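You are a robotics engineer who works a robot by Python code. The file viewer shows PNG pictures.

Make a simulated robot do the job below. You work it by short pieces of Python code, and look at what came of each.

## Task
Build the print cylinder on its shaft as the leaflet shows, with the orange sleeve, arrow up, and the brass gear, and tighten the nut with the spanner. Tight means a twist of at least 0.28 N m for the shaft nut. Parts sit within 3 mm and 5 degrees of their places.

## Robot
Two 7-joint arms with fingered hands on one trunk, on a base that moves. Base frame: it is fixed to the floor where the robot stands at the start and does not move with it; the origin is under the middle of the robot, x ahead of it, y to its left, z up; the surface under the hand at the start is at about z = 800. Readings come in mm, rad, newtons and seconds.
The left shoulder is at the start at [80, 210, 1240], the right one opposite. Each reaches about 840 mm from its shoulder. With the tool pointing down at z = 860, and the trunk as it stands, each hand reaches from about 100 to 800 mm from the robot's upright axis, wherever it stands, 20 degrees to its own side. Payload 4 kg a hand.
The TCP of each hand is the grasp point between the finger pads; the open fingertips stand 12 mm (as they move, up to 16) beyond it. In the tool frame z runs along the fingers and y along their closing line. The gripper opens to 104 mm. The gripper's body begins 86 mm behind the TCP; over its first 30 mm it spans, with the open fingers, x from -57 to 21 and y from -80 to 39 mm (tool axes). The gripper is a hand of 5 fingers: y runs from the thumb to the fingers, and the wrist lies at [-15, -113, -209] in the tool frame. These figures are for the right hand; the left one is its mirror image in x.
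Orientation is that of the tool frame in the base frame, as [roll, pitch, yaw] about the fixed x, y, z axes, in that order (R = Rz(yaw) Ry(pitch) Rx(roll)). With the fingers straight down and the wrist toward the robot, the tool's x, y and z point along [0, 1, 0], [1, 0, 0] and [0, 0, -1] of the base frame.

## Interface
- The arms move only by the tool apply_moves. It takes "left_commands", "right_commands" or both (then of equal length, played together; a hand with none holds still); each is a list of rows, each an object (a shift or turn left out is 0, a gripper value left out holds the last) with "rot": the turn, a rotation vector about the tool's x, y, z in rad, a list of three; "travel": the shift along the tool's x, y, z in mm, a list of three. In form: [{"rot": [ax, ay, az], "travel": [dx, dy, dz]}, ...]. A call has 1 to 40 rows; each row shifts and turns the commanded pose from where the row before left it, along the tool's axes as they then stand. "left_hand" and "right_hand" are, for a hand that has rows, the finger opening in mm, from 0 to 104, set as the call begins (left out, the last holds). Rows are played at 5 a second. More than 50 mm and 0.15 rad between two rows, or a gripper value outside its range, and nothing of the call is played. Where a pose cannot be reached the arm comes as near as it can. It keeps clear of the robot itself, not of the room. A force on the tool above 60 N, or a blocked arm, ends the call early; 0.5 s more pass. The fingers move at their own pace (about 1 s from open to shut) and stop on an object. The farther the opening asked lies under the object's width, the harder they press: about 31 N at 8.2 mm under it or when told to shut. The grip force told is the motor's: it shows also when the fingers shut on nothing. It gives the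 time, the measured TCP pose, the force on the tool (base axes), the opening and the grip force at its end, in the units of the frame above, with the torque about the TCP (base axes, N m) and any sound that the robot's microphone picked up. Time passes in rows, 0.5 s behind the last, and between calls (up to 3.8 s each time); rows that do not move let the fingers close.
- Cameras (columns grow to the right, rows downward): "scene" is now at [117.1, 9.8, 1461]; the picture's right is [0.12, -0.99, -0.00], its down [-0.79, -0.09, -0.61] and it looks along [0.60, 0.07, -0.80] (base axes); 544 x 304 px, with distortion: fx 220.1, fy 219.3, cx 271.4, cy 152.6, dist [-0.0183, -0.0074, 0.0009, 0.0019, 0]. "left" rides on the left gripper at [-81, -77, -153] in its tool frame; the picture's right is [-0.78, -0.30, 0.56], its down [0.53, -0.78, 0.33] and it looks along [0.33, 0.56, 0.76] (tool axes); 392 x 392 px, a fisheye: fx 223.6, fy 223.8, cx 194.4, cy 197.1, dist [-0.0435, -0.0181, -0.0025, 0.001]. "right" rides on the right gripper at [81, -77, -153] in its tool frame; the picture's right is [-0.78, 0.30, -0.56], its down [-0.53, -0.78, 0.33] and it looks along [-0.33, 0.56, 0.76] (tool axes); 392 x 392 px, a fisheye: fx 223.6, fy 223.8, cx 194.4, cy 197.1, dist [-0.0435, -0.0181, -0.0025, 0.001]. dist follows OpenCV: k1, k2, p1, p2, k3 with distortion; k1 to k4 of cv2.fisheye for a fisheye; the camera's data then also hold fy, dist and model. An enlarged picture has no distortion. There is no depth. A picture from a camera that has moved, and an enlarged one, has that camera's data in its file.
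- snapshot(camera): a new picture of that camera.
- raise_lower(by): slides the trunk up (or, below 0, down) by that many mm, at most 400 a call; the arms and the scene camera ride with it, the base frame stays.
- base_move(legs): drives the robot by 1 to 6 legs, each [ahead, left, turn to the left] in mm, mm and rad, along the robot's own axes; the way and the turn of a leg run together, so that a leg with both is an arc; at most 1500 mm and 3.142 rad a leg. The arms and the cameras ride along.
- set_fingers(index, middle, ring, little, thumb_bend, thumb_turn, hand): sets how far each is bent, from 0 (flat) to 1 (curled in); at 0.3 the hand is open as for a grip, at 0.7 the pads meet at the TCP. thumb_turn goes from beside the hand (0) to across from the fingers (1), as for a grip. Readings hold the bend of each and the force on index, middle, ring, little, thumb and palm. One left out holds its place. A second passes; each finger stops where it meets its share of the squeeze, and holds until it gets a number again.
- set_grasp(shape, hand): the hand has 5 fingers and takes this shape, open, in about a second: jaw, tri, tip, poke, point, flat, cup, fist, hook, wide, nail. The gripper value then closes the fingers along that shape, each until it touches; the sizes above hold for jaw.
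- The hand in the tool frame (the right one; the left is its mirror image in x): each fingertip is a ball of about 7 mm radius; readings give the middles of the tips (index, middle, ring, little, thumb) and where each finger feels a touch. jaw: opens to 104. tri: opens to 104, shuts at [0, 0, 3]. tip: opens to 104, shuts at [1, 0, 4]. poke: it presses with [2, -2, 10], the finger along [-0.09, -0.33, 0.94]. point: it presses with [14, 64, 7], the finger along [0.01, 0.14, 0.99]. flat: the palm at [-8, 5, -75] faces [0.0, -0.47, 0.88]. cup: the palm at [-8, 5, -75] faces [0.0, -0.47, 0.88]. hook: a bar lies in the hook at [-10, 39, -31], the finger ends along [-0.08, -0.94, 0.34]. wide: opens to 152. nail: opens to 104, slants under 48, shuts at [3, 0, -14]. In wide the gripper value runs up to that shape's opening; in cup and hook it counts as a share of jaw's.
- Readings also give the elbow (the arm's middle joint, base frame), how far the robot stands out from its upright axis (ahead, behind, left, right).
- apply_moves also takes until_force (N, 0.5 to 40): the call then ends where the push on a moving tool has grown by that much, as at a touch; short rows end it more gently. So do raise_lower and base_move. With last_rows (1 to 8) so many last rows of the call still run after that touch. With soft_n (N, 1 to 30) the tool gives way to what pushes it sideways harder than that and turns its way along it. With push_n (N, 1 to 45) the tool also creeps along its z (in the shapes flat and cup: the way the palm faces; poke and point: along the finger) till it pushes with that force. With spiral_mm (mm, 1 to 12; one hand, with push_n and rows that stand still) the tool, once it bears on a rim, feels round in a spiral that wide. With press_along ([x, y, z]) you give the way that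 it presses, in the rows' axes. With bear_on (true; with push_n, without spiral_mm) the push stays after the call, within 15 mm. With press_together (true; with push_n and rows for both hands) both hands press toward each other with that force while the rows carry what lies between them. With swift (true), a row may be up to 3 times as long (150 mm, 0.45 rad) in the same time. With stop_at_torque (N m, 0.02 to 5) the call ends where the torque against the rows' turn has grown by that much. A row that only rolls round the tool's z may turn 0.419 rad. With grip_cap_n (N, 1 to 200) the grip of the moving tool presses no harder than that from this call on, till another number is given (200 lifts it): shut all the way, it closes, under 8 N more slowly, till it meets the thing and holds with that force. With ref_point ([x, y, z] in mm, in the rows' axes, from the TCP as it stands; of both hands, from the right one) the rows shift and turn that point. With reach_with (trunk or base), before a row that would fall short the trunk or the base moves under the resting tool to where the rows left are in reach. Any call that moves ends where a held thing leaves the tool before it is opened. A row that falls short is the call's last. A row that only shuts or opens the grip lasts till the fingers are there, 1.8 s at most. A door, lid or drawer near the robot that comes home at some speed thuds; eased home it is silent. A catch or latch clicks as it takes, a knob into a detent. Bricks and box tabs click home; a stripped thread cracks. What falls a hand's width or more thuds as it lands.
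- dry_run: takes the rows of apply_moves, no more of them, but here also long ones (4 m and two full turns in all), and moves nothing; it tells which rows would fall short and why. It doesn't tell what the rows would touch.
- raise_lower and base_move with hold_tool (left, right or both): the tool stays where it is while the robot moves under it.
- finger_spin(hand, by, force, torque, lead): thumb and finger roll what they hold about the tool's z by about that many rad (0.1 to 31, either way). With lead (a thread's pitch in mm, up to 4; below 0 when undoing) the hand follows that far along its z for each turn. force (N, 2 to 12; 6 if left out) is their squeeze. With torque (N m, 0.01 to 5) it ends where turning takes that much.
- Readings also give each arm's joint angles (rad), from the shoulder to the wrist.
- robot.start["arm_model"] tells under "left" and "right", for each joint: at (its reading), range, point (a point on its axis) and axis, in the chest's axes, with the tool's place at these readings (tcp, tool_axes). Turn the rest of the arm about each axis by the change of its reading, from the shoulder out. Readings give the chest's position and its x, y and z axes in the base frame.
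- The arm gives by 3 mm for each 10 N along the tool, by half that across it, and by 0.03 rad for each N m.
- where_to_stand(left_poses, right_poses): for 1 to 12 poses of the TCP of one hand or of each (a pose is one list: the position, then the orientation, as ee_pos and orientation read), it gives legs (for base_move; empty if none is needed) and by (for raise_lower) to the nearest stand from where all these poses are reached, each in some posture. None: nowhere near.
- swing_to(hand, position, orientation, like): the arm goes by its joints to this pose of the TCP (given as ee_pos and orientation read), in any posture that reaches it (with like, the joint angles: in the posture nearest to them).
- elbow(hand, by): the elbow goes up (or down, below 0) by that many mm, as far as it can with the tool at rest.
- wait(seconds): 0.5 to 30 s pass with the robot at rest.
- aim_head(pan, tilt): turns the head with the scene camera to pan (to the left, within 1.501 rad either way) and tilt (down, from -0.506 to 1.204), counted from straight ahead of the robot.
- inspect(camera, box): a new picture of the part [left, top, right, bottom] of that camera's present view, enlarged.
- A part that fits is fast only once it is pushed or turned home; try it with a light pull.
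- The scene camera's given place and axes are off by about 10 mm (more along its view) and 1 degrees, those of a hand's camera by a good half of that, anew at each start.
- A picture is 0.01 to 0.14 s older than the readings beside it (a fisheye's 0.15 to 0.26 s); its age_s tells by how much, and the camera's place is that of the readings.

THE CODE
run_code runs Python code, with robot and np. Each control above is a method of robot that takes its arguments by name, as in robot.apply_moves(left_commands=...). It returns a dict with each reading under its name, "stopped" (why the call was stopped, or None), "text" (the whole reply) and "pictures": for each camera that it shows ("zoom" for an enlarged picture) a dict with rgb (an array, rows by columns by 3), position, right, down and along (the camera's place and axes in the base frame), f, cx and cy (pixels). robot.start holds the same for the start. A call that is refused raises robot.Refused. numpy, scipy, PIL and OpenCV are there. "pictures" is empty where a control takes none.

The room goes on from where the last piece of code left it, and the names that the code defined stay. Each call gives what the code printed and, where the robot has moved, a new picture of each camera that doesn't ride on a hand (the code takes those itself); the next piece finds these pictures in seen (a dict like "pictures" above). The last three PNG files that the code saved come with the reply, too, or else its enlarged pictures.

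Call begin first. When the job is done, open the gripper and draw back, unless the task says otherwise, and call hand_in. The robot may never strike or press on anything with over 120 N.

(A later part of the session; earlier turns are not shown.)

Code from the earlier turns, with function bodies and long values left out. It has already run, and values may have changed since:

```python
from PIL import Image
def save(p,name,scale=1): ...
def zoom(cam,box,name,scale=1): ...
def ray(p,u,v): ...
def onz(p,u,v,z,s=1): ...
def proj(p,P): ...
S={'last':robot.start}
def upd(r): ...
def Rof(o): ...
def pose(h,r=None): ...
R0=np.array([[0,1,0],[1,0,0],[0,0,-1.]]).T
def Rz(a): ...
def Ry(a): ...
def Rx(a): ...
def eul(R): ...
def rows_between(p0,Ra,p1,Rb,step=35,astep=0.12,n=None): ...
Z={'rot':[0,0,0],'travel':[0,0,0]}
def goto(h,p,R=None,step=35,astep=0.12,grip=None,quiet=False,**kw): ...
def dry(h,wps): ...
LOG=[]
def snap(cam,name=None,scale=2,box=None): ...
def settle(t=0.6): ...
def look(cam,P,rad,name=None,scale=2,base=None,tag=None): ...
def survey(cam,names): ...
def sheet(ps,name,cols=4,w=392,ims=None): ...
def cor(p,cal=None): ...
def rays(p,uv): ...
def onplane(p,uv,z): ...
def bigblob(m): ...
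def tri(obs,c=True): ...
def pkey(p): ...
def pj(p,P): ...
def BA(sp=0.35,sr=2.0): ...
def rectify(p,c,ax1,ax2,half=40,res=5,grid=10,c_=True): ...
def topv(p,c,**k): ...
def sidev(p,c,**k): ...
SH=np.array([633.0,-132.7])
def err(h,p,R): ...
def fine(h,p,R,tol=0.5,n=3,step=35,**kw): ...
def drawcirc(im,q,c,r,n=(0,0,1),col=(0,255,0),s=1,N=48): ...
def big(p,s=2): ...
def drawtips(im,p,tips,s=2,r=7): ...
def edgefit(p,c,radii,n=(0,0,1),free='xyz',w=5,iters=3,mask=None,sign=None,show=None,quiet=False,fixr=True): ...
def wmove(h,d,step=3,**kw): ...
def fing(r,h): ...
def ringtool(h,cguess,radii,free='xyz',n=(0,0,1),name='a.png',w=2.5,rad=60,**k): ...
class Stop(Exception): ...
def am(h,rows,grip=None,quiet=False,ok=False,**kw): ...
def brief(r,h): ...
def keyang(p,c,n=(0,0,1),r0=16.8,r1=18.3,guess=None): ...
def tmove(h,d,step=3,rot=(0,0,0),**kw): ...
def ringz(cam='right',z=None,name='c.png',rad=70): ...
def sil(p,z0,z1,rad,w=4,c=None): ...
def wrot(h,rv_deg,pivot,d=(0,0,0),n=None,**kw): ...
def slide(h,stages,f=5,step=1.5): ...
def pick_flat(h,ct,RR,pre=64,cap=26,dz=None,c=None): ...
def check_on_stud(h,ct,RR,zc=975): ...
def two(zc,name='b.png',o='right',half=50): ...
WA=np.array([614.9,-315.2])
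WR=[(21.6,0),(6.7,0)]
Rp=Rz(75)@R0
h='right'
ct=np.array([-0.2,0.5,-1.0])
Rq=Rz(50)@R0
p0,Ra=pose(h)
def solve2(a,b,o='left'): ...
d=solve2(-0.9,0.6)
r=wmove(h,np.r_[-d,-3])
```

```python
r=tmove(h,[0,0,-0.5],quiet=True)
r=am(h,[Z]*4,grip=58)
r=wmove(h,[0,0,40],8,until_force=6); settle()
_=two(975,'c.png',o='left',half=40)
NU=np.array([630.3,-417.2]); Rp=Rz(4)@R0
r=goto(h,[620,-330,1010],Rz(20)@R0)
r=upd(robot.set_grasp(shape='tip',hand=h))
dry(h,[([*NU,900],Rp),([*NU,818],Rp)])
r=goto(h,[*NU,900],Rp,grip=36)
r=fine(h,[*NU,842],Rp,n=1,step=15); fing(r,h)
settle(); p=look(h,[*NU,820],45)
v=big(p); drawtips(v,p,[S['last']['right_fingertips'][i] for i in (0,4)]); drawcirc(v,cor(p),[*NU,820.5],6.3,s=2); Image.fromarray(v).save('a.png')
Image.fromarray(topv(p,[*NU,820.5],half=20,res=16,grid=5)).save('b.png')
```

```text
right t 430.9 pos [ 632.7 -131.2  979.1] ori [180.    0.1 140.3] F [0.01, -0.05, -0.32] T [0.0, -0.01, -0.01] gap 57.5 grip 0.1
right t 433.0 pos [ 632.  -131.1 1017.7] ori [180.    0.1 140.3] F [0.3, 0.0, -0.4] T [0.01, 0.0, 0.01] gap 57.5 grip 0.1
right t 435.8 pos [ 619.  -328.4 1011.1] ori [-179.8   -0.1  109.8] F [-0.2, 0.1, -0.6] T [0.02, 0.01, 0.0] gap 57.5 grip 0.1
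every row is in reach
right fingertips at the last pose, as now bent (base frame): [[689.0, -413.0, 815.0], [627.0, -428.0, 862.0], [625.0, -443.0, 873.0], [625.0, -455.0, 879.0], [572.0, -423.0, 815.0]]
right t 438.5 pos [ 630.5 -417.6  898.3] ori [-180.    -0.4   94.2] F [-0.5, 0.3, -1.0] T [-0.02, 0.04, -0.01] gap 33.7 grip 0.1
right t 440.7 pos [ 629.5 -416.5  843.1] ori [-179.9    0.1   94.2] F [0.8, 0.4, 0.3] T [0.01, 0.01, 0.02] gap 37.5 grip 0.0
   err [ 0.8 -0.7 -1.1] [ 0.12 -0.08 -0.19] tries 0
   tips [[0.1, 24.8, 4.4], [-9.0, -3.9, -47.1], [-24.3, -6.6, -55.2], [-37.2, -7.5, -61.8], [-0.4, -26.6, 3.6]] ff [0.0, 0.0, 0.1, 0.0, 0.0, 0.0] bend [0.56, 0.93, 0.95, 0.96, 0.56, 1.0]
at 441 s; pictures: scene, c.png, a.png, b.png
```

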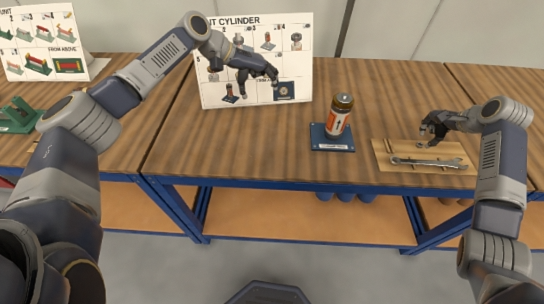

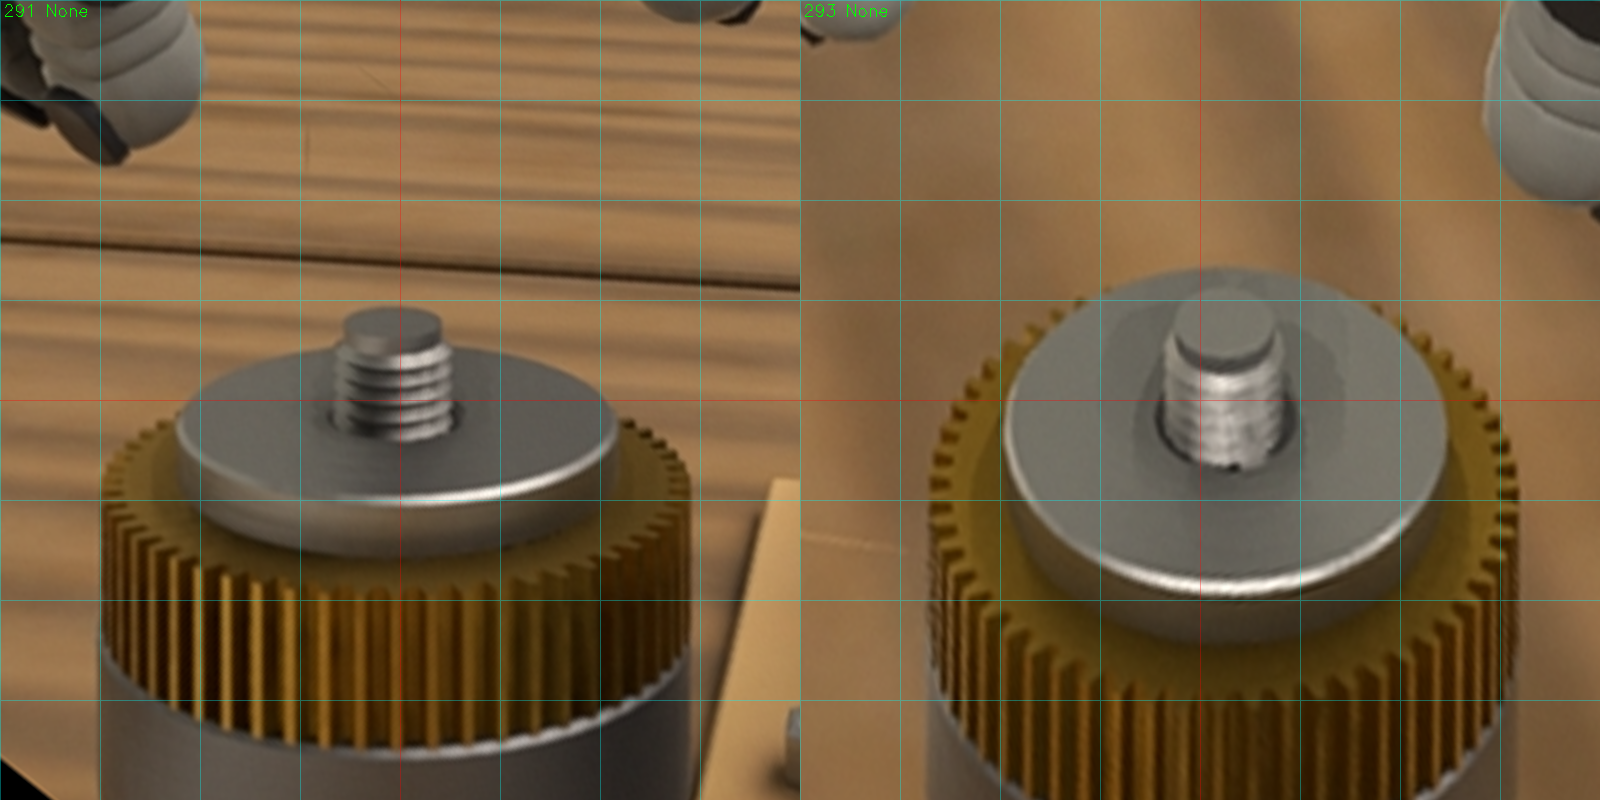

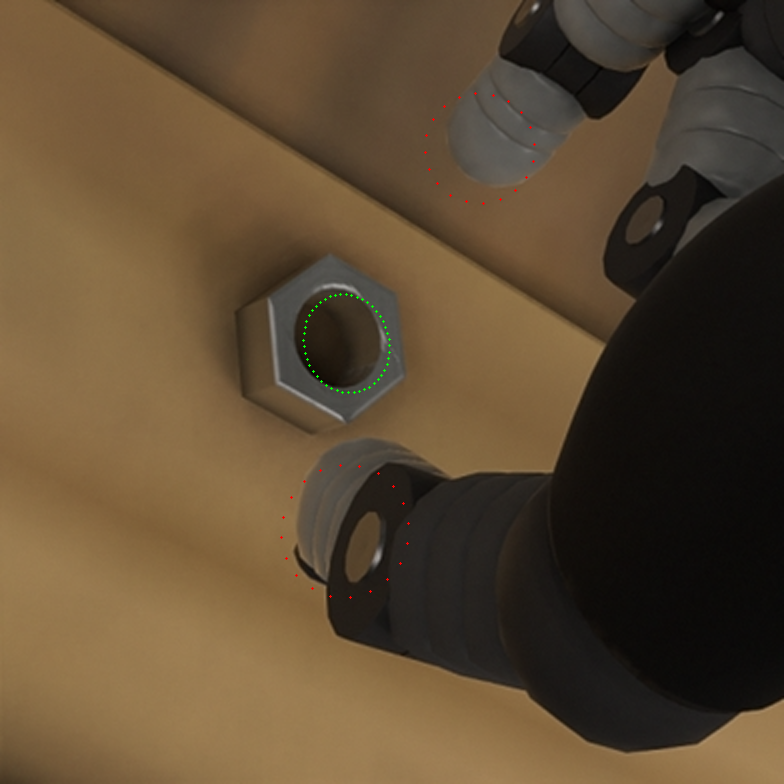

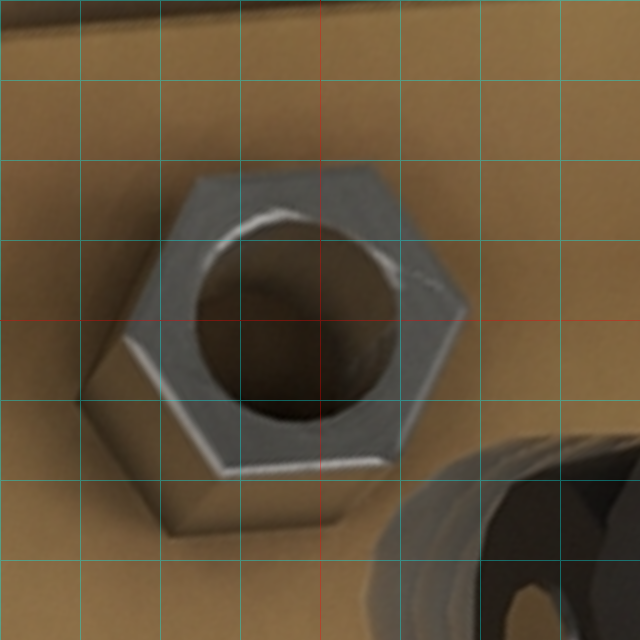

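```python
MOUNT={}
for hh in ('left','right'):
    X=[x for x in LOG if x['cam']==hh and 'dist' in x]
    MOUNT[hh]={k:np.mean([x['R'].T@(x[k]-(x['tcp'] if k=='position' else 0)) for x in X],0) for k in ('position','right','down','along')}
print(MOUNT)
def tp(p):
    """the same picture, posed in the tool frame by the mean mount"""
    q=dict(p); q.update(MOUNT[p['cam']]); q['R']=np.eye(3); q['tcp']=np.zeros(3); return q
def toolv(p,c,**k): return rectify(tp(p),c,[-1,0,0],[0,-1,0],**k)   # seen from behind: up=+y, right=-x
r=tmove(h,[0.7,0,17],3,until_force=3)
r=tmove(h,[0,0,12],1.0,until_force=2.5); fing(r,h); r=settle(); brief(r,h); fing(r,h)
p=look(h,[*NU,820],40,'a.png')
Image.fromarray(toolv(p,[0,0,1.0],half=30,res=12,grid=5)).save('c.png')
p2=look('scene',[*NU,825],50,'b.png',2)
```

```text
{'left': {'position': array([ -81.24,  -75.9 , -153.43]), 'right': array([-0.78, -0.3 ,  0.56]), 'down': array([ 0.53, -0.78,  0.33]), 'along': array([0.33, 0.56, 0.76])}, 'right': {'position': array([  81.95,  -77.38, -152.73]), 'right': array([-0.78,  0.3 , -0.56]), 'down': array([-0.53, -0.78,  0.33]), 'along': array([-0.33,  0.56,  0.76])}}
right t 443.0 pos [ 629.  -416.7  827.2] ori [-180.     0.1   94.2] F [-0.6, -0.1, 0.0] T [0.02, 0.02, 0.0] gap 37.5 grip 0.1
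right t 445.4 pos [ 628.  -418.1  820.3] ori [-179.9    0.1   94.2] F [-0.1, -0.6, 1.2] T [-0.02, 0.03, 0.05] gap 37.6 grip 0.1
   >> stopped in row 9 (right hand): the force on the tool changed by as much as was asked; the commanded pose now lies on the row's line, as far along as the tool got
   tips [[0.1, 24.8, 4.4], [-9.0, -3.9, -47.1], [-24.3, -6.6, -55.2], [-37.2, -7.5, -61.8], [-0.4, -26.6, 3.6]] ff [0.0, 0.1, 0.1, 0.1, 0.3, 0.1] bend [0.56, 0.93, 0.95, 0.96, 0.56, 1.0]
right t 446.0 pos [ 627.9 -418.2  820.3] ori [-180.     0.1   94.2] F [0.25, -0.29, 0.19] T [0.0, -0.02, 0.0] gap 38.0 grip 0.0
   tips [[0.1, 24.8, 4.4], [-9.0, -3.9, -47.1], [-24.3, -6.6, -55.2], [-37.2, -7.5, -61.8], [-0.4, -26.6, 3.6]] ff [0.0, 0.0, 0.0, 0.0, 0.3, 0.0] bend [0.56, 0.93, 0.95, 0.96, 0.56, 1.0]
at 446 s; pictures: scene, a.png, c.png, b.png
```

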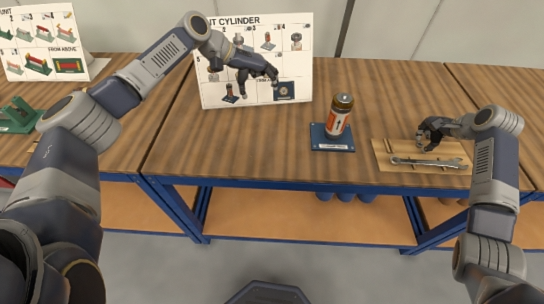

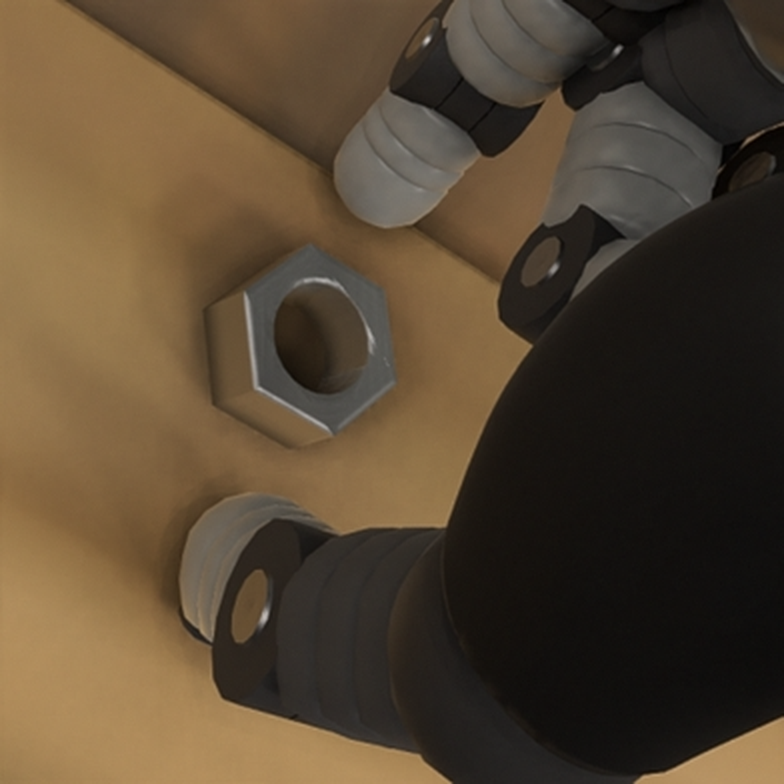

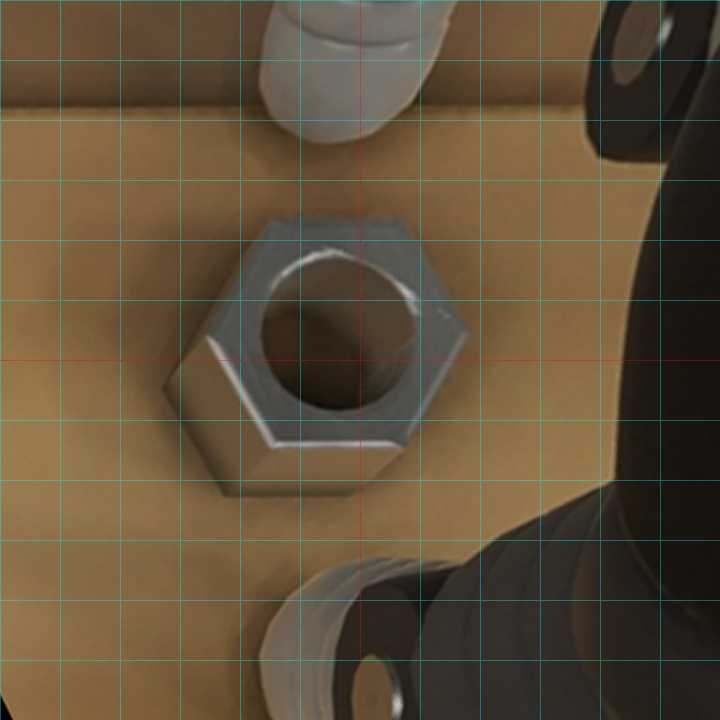

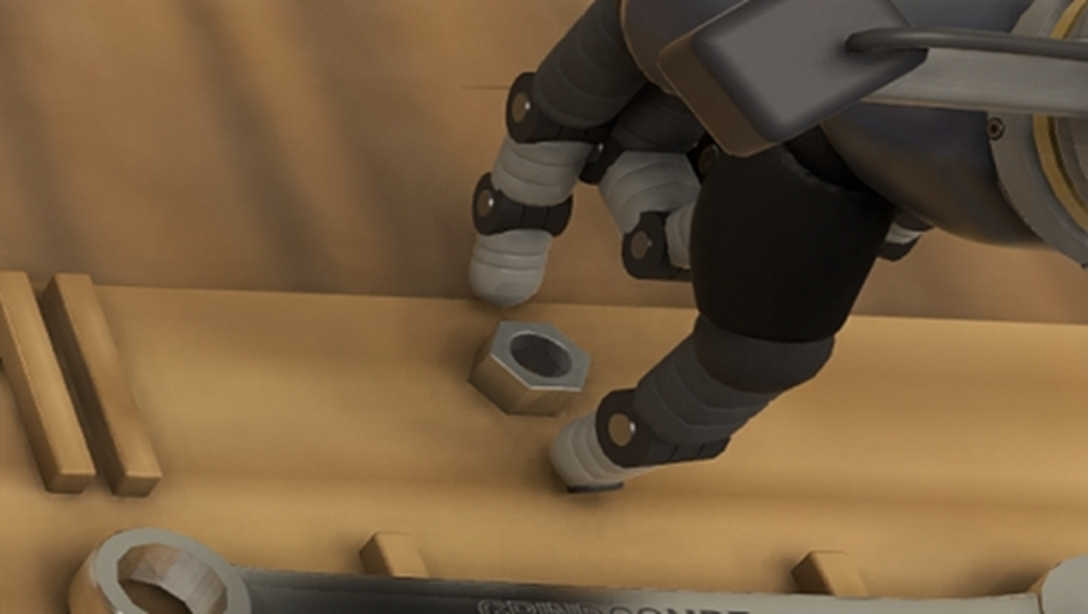

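```python
r=tmove(h,[1.7,0.8,-0.2])
r=am(h,[Z]*3,grip=27,quiet=True)
r=am(h,[Z]*8,grip=0,grip_cap_n=8); fing(r,h); print(r.get(h+'_touch'))
settle(); p=look(h,[*NU,820],40); i1=toolv(p,[0,0,1.0],half=25,res=12,grid=5)
r=tmove(h,[0,0,-7],3,quiet=True)
r=am(h,[{'rot':[0,0,0],'travel':[0,0,s*12]} for s in (-1,1)]*4,quiet=True); r=settle(1.5); brief(r,h); fing(r,h); print(r.get(h+'_touch'))
p=look(h,[*NU,827],40); i2=toolv(p,[0,0,1.0],half=25,res=12,grid=5)
sheet(None,'a.png',2,600,[i1,i2])
p2=look('scene',[*NU,830],50,'b.png',2)
```

```text
right t 446.6 pos [ 628.3 -416.9  820.1] ori [-180.     0.1   94.2] F [0.1, 0.0, -0.1] T [0.01, -0.02, -0.01] gap 38.0 grip 0.1
right t 450.1 pos [ 628.2 -417.   820.3] ori [-180.     0.1   94.2] F [0.09, -0.02, 0.83] T [-0.03, -0.01, 0.0] gap 14.7 grip 7.4
   tips [[1.5, 14.1, 4.3], [-7.9, -1.8, -58.2], [-25.0, -6.4, -64.4], [-36.6, -5.9, -70.1], [0.1, -15.1, 2.8]] ff [7.6, 0.1, 0.0, 0.0, 7.1, 0.1] bend [0.64, 1.0, 1.0, 1.0, 0.64, 1.0]
[[0.2, 9.9, 5.6], None, None, None, [0.1, -10.3, 3.1]]
right t 455.8 pos [ 629.8 -416.1  827.7] ori [-180.     0.1   94.2] F [-0.19, -0.03, -0.12] T [0.0, -0.01, 0.03] gap 14.7 grip 8.2
   tips [[1.5, 14.1, 4.3], [-8.1, -2.9, -59.2], [-24.7, -4.2, -64.7], [-36.6, -5.9, -70.1], [1.2, -15.3, 3.2]] ff [6.9, 0.1, 0.0, 0.0, 6.9, 0.1] bend [0.64, 1.0, 1.0, 1.0, 0.64, 1.0]
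[[1.5, 9.0, 4.1], None, None, None, [1.0, -10.8, 3.0]]
at 456 s; pictures: scene, a.png, b.png
```

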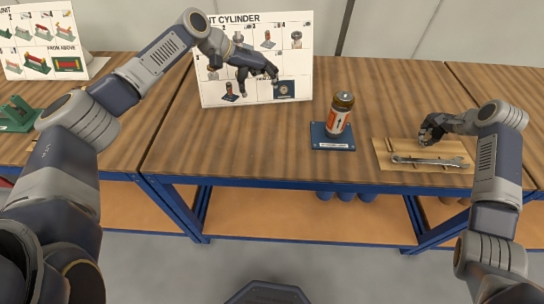

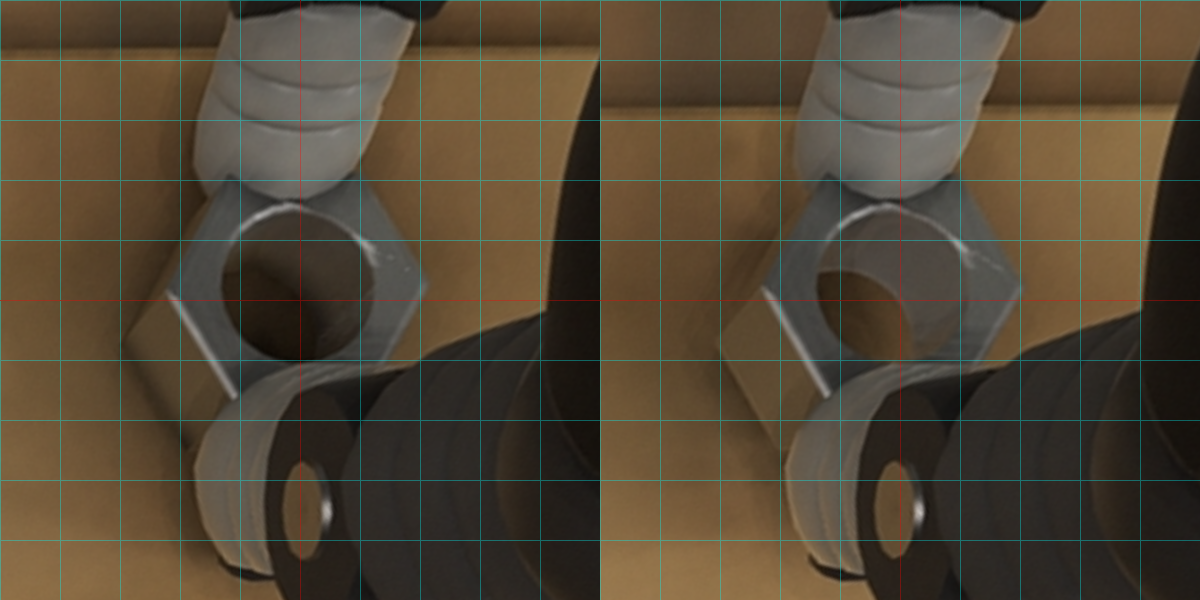

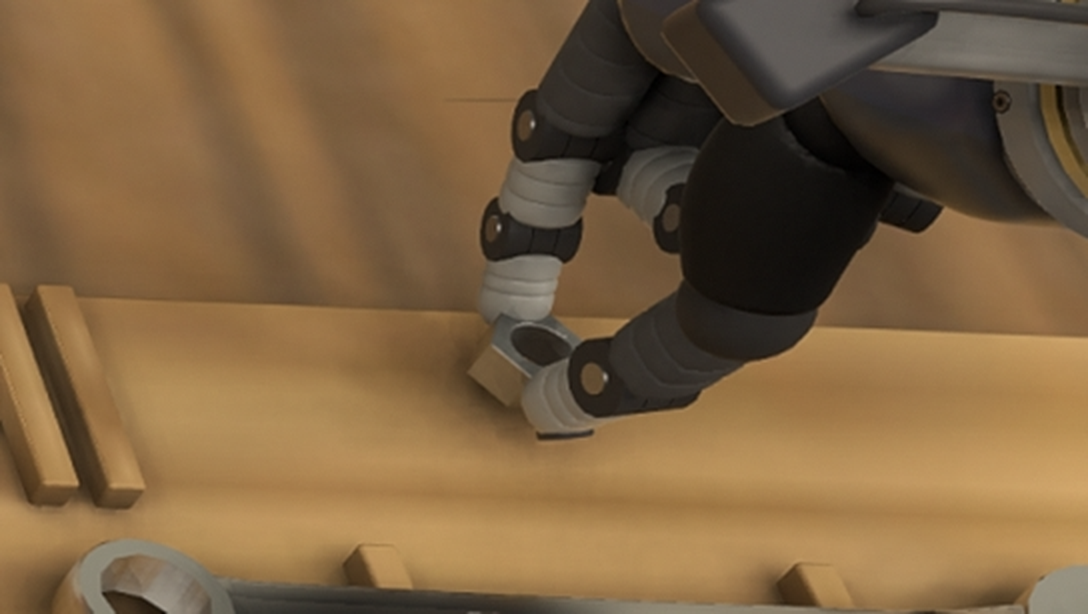

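```python
ct=np.array([0.5,0,1.0]); Rq=Rz(45)@R0
r=goto(h,[625,-330,850],Rz(20)@R0,step=10,astep=0.06)
r=goto(h,[620,-270,1012],Rq,step=8,astep=0.06); fing(r,h)
r=goto(h,np.r_[SH,1010]-Rq@ct,Rq,step=8)
r=fine(h,np.r_[SH,998]-Rq@ct,Rq,step=4,n=1); fing(r,h)
settle(); _=two(988,'b.png',o='left',half=25)
p=look(h,[*SH,995],40); Image.fromarray(toolv(p,[0,0,1.0],half=25,res=12,grid=5)).save('a.png')
```

```text
right t 457.9 pos [ 624.4 -330.4  849.9] ori [-179.7    0.   109.8] F [0.7, 0.1, 0.5] T [0.04, 0.01, -0.03] gap 14.7 grip 7.5
right t 462.7 pos [ 619.5 -268.9 1012.8] ori [180.    0.  134.9] F [0.6, -0.2, 0.7] T [0.0, 0.01, -0.01] gap 14.7 grip 7.5
   tips [[1.5, 14.1, 4.3], [-8.1, -2.9, -59.2], [-24.7, -4.2, -64.7], [-36.6, -5.9, -70.1], [1.2, -15.3, 3.2]] ff [6.9, 0.0, 0.1, 0.0, 6.9, 0.0] bend [0.64, 1.0, 1.0, 1.0, 0.64, 1.0]
right t 466.8 pos [ 634.8 -132.5 1010.4] ori [179.9  -0.1 134.9] F [-0.2, -0.5, -1.0] T [0.01, 0.0, 0.01] gap 15.0 grip 8.6
right t 468.8 pos [ 633.3 -132.1  999.4] ori [-179.7    0.3  134.8] F [-0.2, 1.1, -0.3] T [-0.02, 0.01, 0.01] gap 15.0 grip 7.8
   err [ 0.05 -0.95 -0.4 ] [ 0.43 -0.02  0.18] tries 0
   tips [[0.0, 13.0, 3.9], [-8.1, -2.9, -59.2], [-24.7, -4.2, -64.7], [-36.6, -5.9, -70.1], [1.4, -15.7, 3.2]] ff [7.2, 0.0, 0.0, 0.0, 7.0, 0.0] bend [0.64, 1.0, 1.0, 1.0, 0.63, 1.0]
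at 469 s; pictures: scene, b.png, a.png
```

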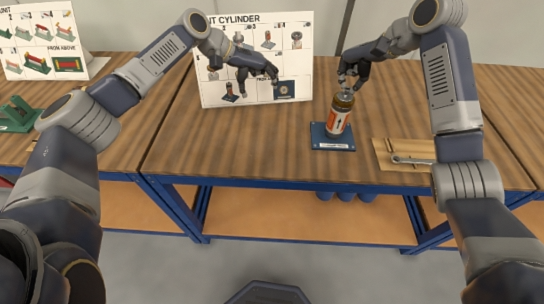

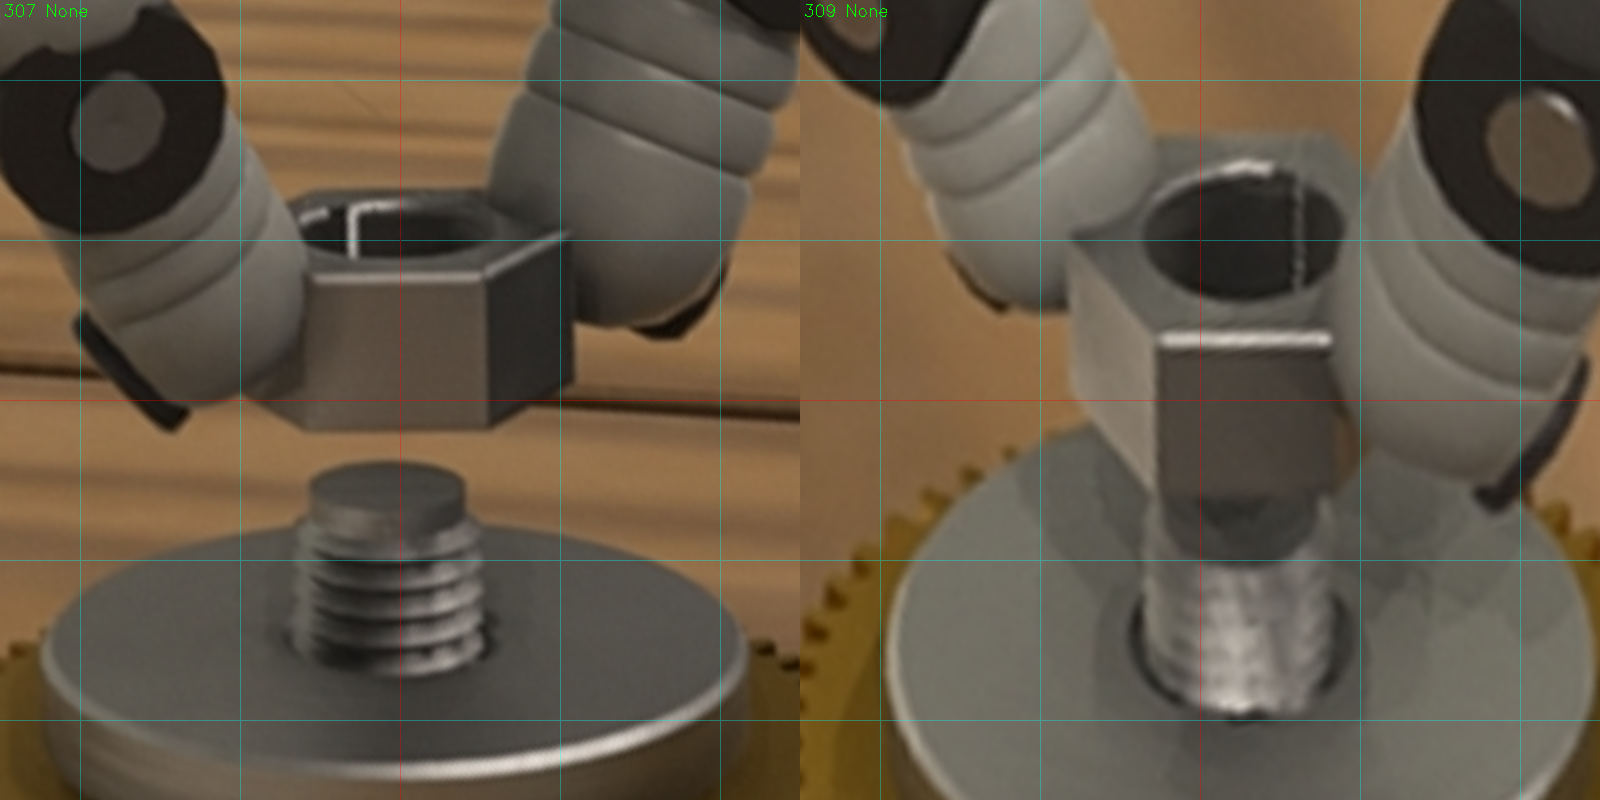

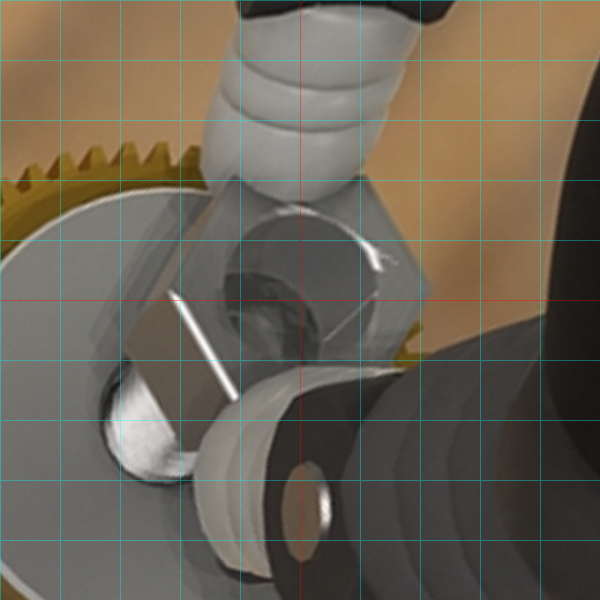

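```python
d=solve2(0.6,0.4); print(d)
r=wmove(h,np.r_[-d,-3.5]); settle()
_=two(985,'a.png',o='left',half=25)
r=wmove(h,[0,0,-8],0.5,until_force=2.5); r=settle(); brief(r,h); fing(r,h)
_=two(985,'b.png',o='left',half=25)
```

```text
[-0.55 -0.26]
right t 470.1 pos [ 633.6 -132.3  996.8] ori [-179.7    0.3  134.8] F [-0.1, 0.4, 0.2] T [0.02, -0.01, 0.0] gap 15.0 grip 8.0
right t 473.7 pos [ 633.4 -130.8  992.4] ori [-179.8    0.2  135.4] F [0.0, -0.7, 0.6] T [-0.01, -0.02, -0.03] gap 15.3 grip 7.9
   >> stopped in row 12 (right hand): the force on the tool changed by as much as was asked; the commanded pose now lies on the row's line, as far along as the tool got
right t 474.3 pos [ 633.4 -130.8  992.4] ori [-179.8    0.2  135.4] F [0.14, -0.13, 0.83] T [0.02, 0.02, 0.0] gap 15.3 grip 8.3
   tips [[1.1, 13.4, 3.8], [-8.1, -2.9, -59.2], [-24.7, -4.2, -64.7], [-36.6, -5.9, -70.1], [0.1, -16.1, 3.4]] ff [7.2, 0.0, 0.0, 0.0, 7.4, 0.0] bend [0.65, 1.0, 1.0, 1.0, 0.63, 1.0]
at 474 s; pictures: scene, a.png, b.png
```

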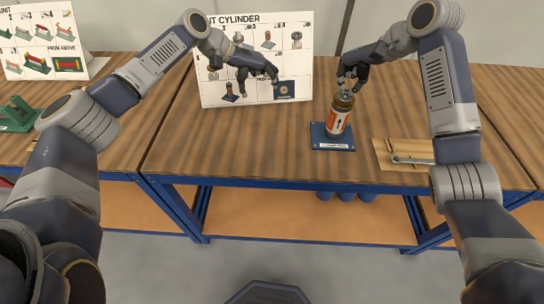

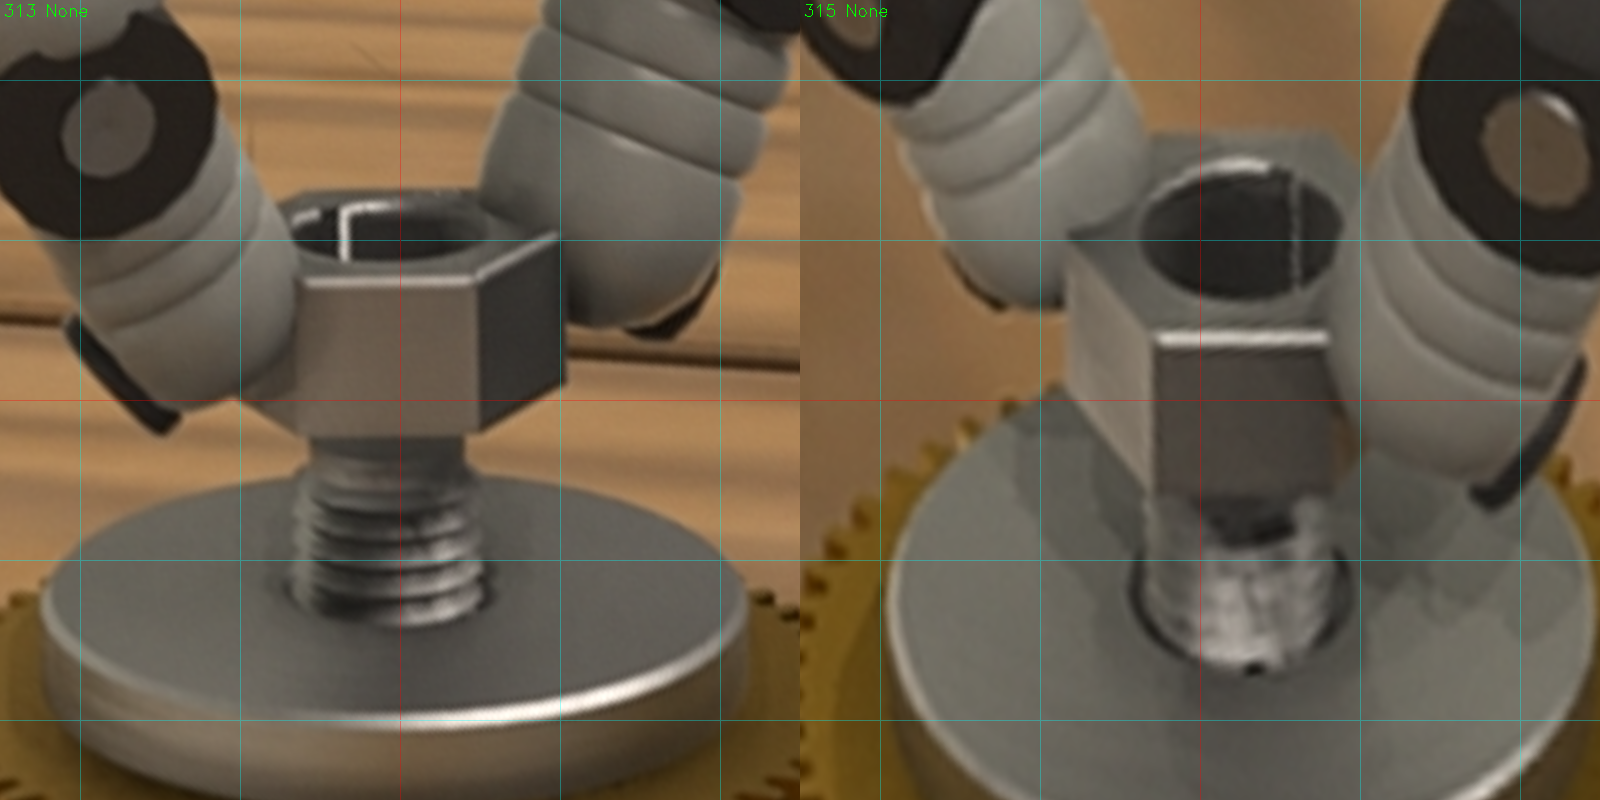

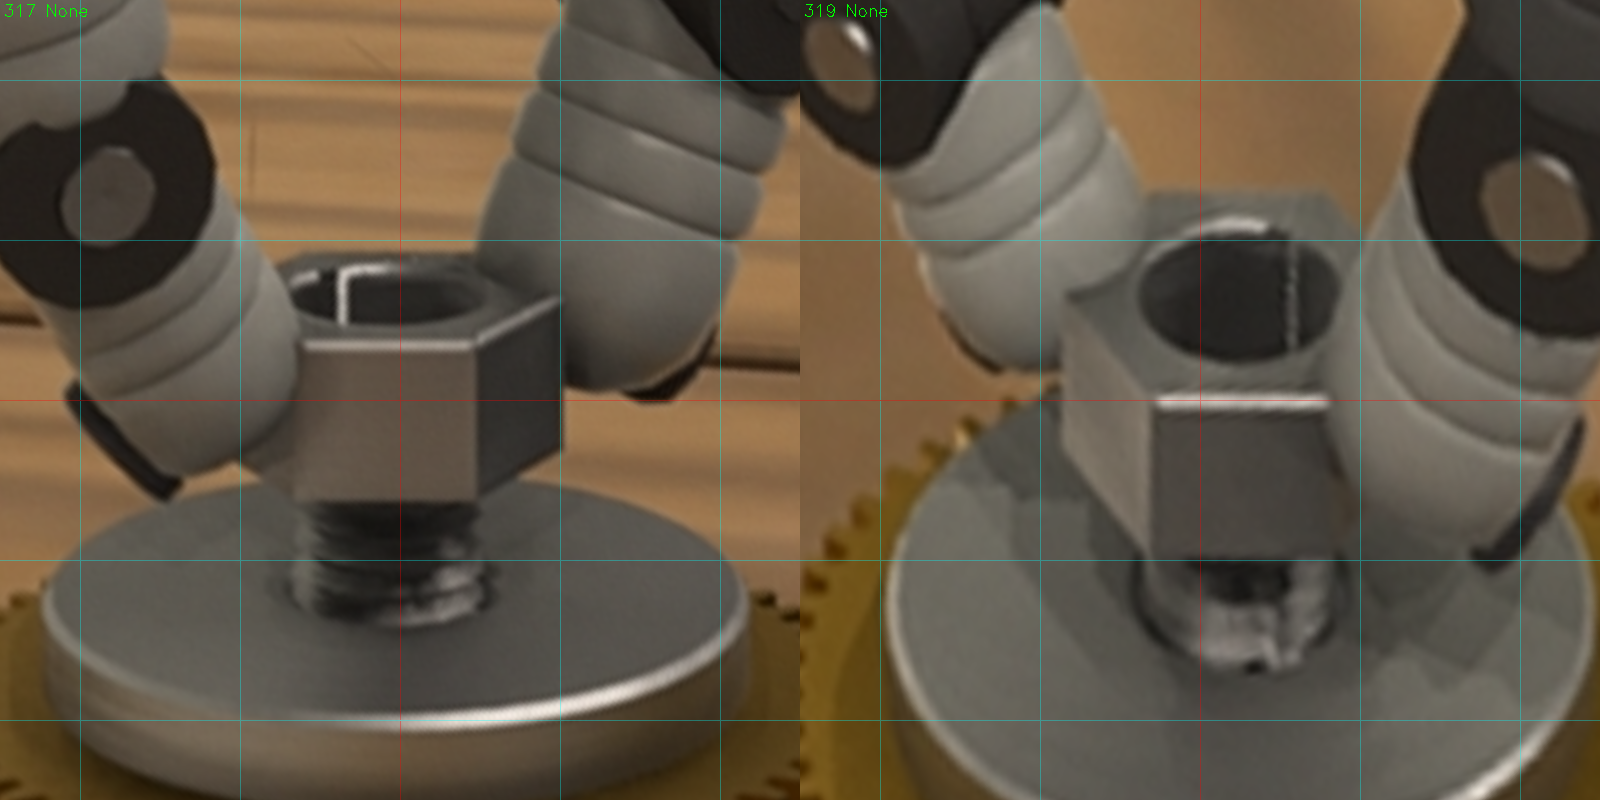

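```python
print([l for l in S['last']['text'].split('\n') if 'allow' in l], S['last']['right_joint angles'])
rows=[{'rot':[0,0,0.12],'travel':[0,0,0.12*1.75/6.283]}]*13
r=am(h,rows,ref_point=[0.2,-1.0,4],push_n=2,stop_at_torque=0.12); fing(r,h)
r=settle(); brief(r,h); print(r['right_joint angles'])
_=two(985,'b.png',o='left',half=25)
```

```text
[] [0.307, 1.21, -0.539, 1.131, 0.913, -1.597, -0.403]
right t 477.4 pos [ 633.8 -134.3  992. ] ori [179.9   0.3  45.8] F [-0.4, -1.2, 2.3] T [0.01, -0.03, 0.01] gap 14.3 grip 7.8
   tips [[1.1, 13.4, 3.8], [-8.1, -2.9, -59.2], [-24.7, -4.2, -64.7], [-36.6, -5.9, -70.1], [1.1, -15.0, 3.8]] ff [7.5, 0.0, 0.0, 0.0, 7.0, 0.0] bend [0.64, 1.0, 1.0, 1.0, 0.64, 1.0]
right t 478.0 pos [ 633.8 -134.3  992. ] ori [179.9   0.5  45.8] F [-0.21, -1.63, 1.83] T [-0.03, -0.02, -0.01] gap 14.3 grip 9.0
[0.019, 1.234, -0.639, 1.131, 0.028, -1.958, 1.108]
at 478 s; pictures: scene, b.png
```

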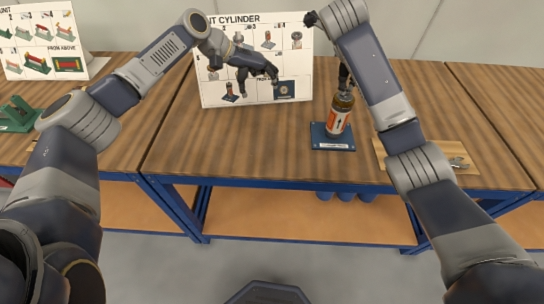

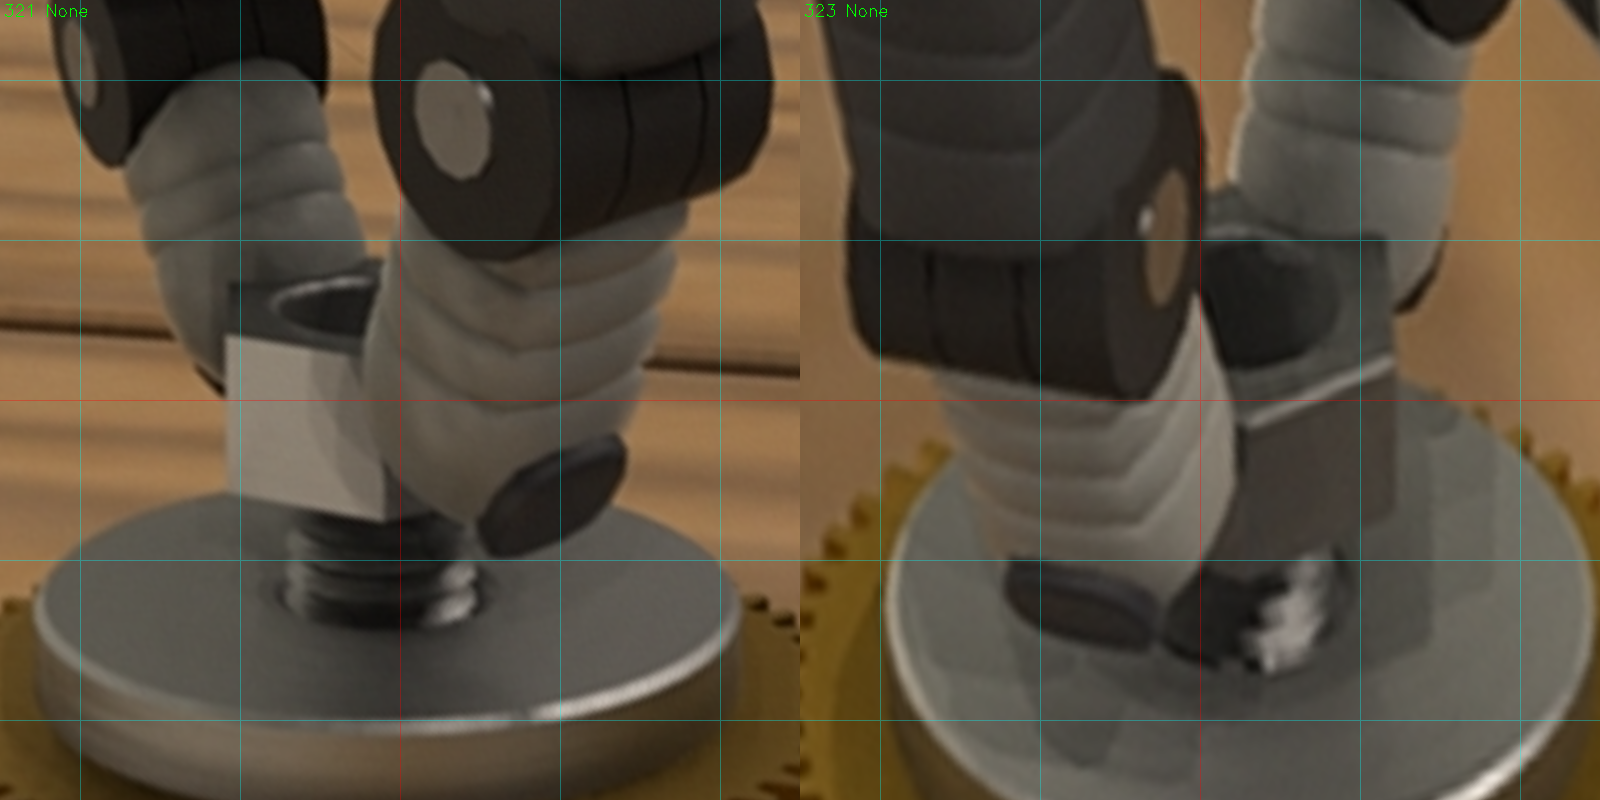

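```python
r=tmove(h,[0,0,-0.3],quiet=True)
r=am(h,[Z]*3,grip=30)
r=am(h,[{'rot':[0,0,-2.094/14],'travel':[0,0,0]}]*14,ref_point=[0.2,-1.0,4]); settle()
_=two(985,'a.png',o='left',half=25)
p=look(h,[*SH,990],40); Image.fromarray(toolv(p,[0,0,1.0],half=25,res=12,grid=5)).save('c.png')
```

```text
right t 479.9 pos [ 634.2 -132.8  991.2] ori [179.9   0.5  45.8] F [0.24, -0.52, 0.23] T [-0.01, 0.01, 0.01] gap 30.5 grip 0.1
right t 483.2 pos [ 633.6 -130.9  991.7] ori [-179.6    0.2  166.1] F [-0.4, -0.2, -0.3] T [0.02, -0.03, -0.02] gap 30.5 grip 0.0
at 484 s; pictures: scene, a.png, c.png
```

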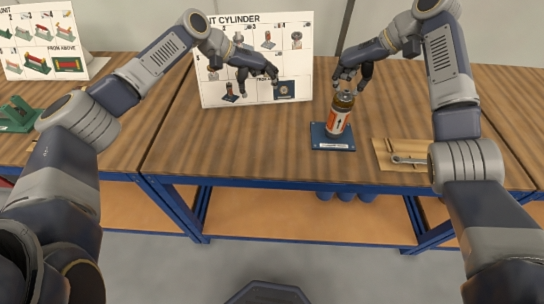

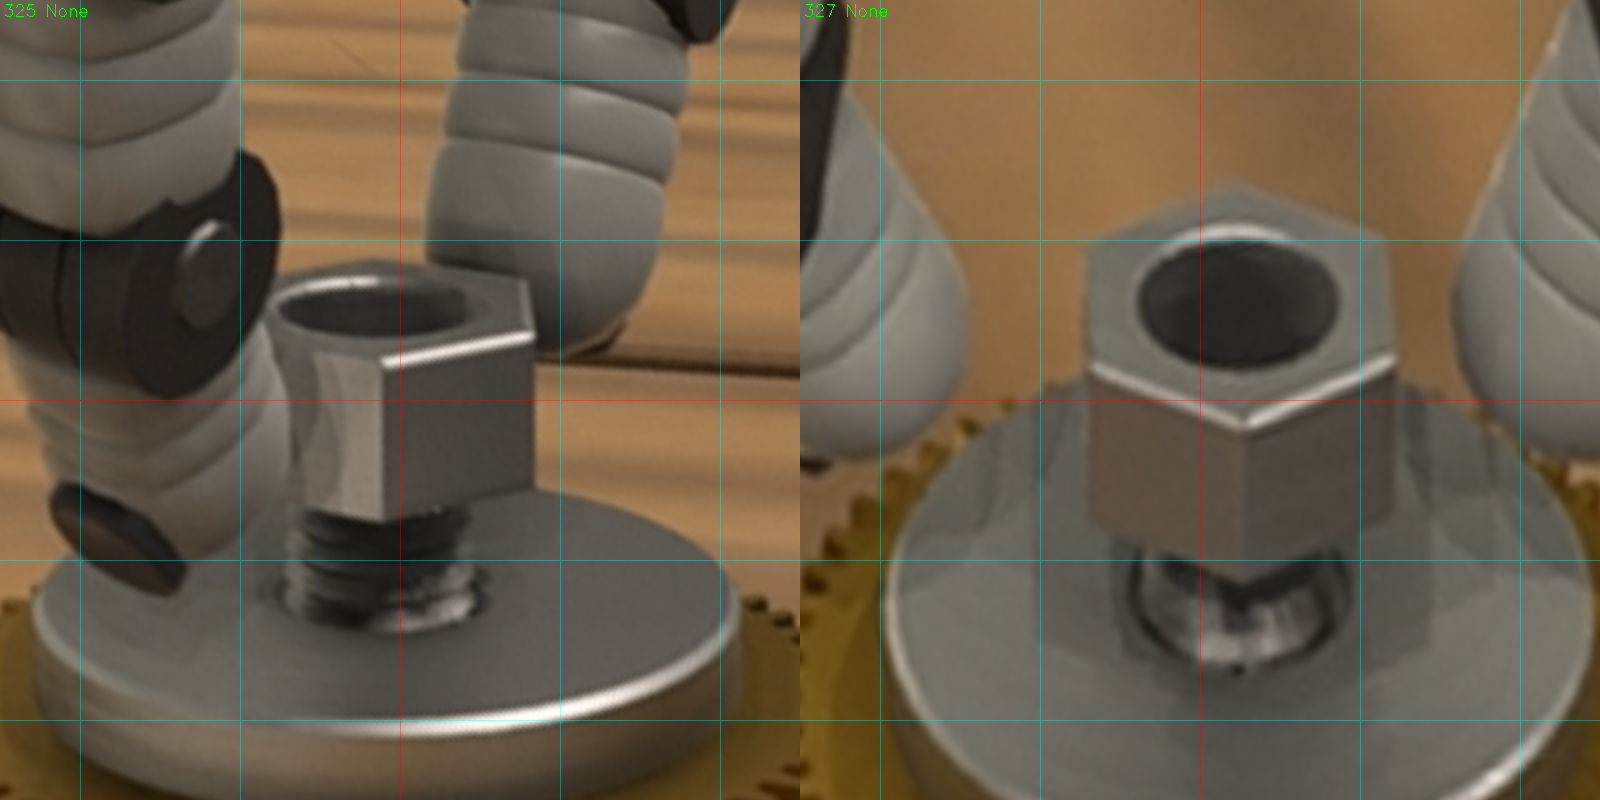

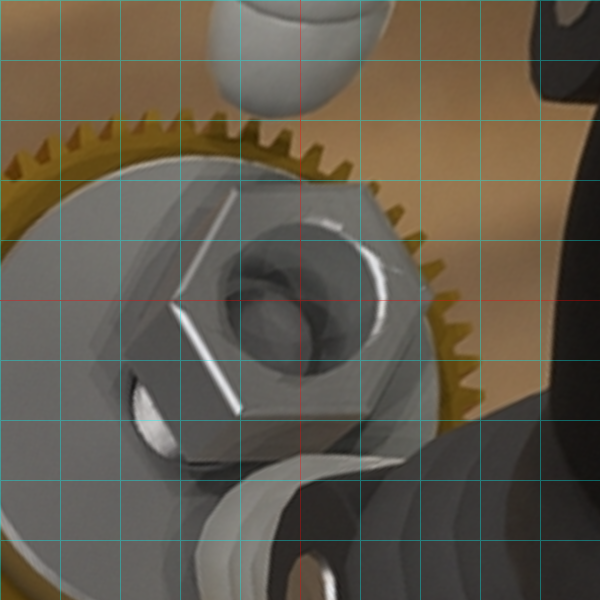

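```python
r=tmove(h,[0,-0.7,0.4],quiet=True)
r=am(h,[Z]*5,grip=0,grip_cap_n=8); fing(r,h)
rows=[{'rot':[0,0,1.047/9],'travel':[0,0,0.29/9]}]*9
r=am(h,rows,ref_point=[0.2,-1.0,4],stop_at_torque=0.12); fing(r,h)
r=upd(robot.finger_spin(hand='right',by=6.28,force=5,torque=0.06,lead=1.75)); brief(r,h); fing(r,h)
settle(); _=two(982,'a.png',o='left',half=25)
p=look(h,[*SH,990],40); Image.fromarray(toolv(p,[0,0,1.0],half=25,res=12,grid=5)).save('c.png')
```

```text
right t 486.6 pos [ 633.8 -131.1  991.9] ori [-179.7    0.4  165.8] F [0.29, 0.27, 0.13] T [0.04, -0.04, -0.01] gap 16.7 grip 7.9
   tips [[0.4, 13.2, 4.4], [-7.8, -1.7, -59.6], [-24.7, -5.1, -64.6], [-37.1, -6.6, -70.6], [0.3, -17.3, 2.3]] ff [6.5, 0.1, 0.0, 0.0, 5.9, 0.0] bend [0.65, 1.0, 1.0, 1.0, 0.62, 1.0]
right t 488.9 pos [ 633.9 -133.4  990.5] ori [-180.     0.2  105.7] F [3.8, -0.9, 0.7] T [0.01, -0.03, 0.0] gap 15.8 grip 7.4
   tips [[0.8, 14.3, 4.2], [-7.8, -1.7, -59.6], [-24.7, -5.1, -64.6], [-37.1, -6.6, -70.6], [0.9, -16.1, 2.5]] ff [7.9, 0.0, 0.1, 0.1, 5.4, 0.0] bend [0.64, 1.0, 1.0, 1.0, 0.63, 1.0]
right t 507.4 pos [ 633.  -132.5  990.3] ori [-179.9    0.2  105.7] F [1.1, 0.0, -0.5] T [0.02, 0.03, -0.02] gap 22.5 grip 0.0
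   >> fingers rolled: 6.301 | strokes: 9
   tips [[5.8, 16.8, 4.2], [-8.3, -3.1, -51.3], [-23.6, -6.6, -58.8], [-37.4, -7.4, -64.5], [-5.2, -18.6, 2.5]] ff [0.0, 0.1, 0.1, 0.1, 0.1, 0.0] bend [0.62, 0.95, 0.98, 0.99, 0.64, 1.0]
at 508 s; pictures: scene, a.png, c.png
```

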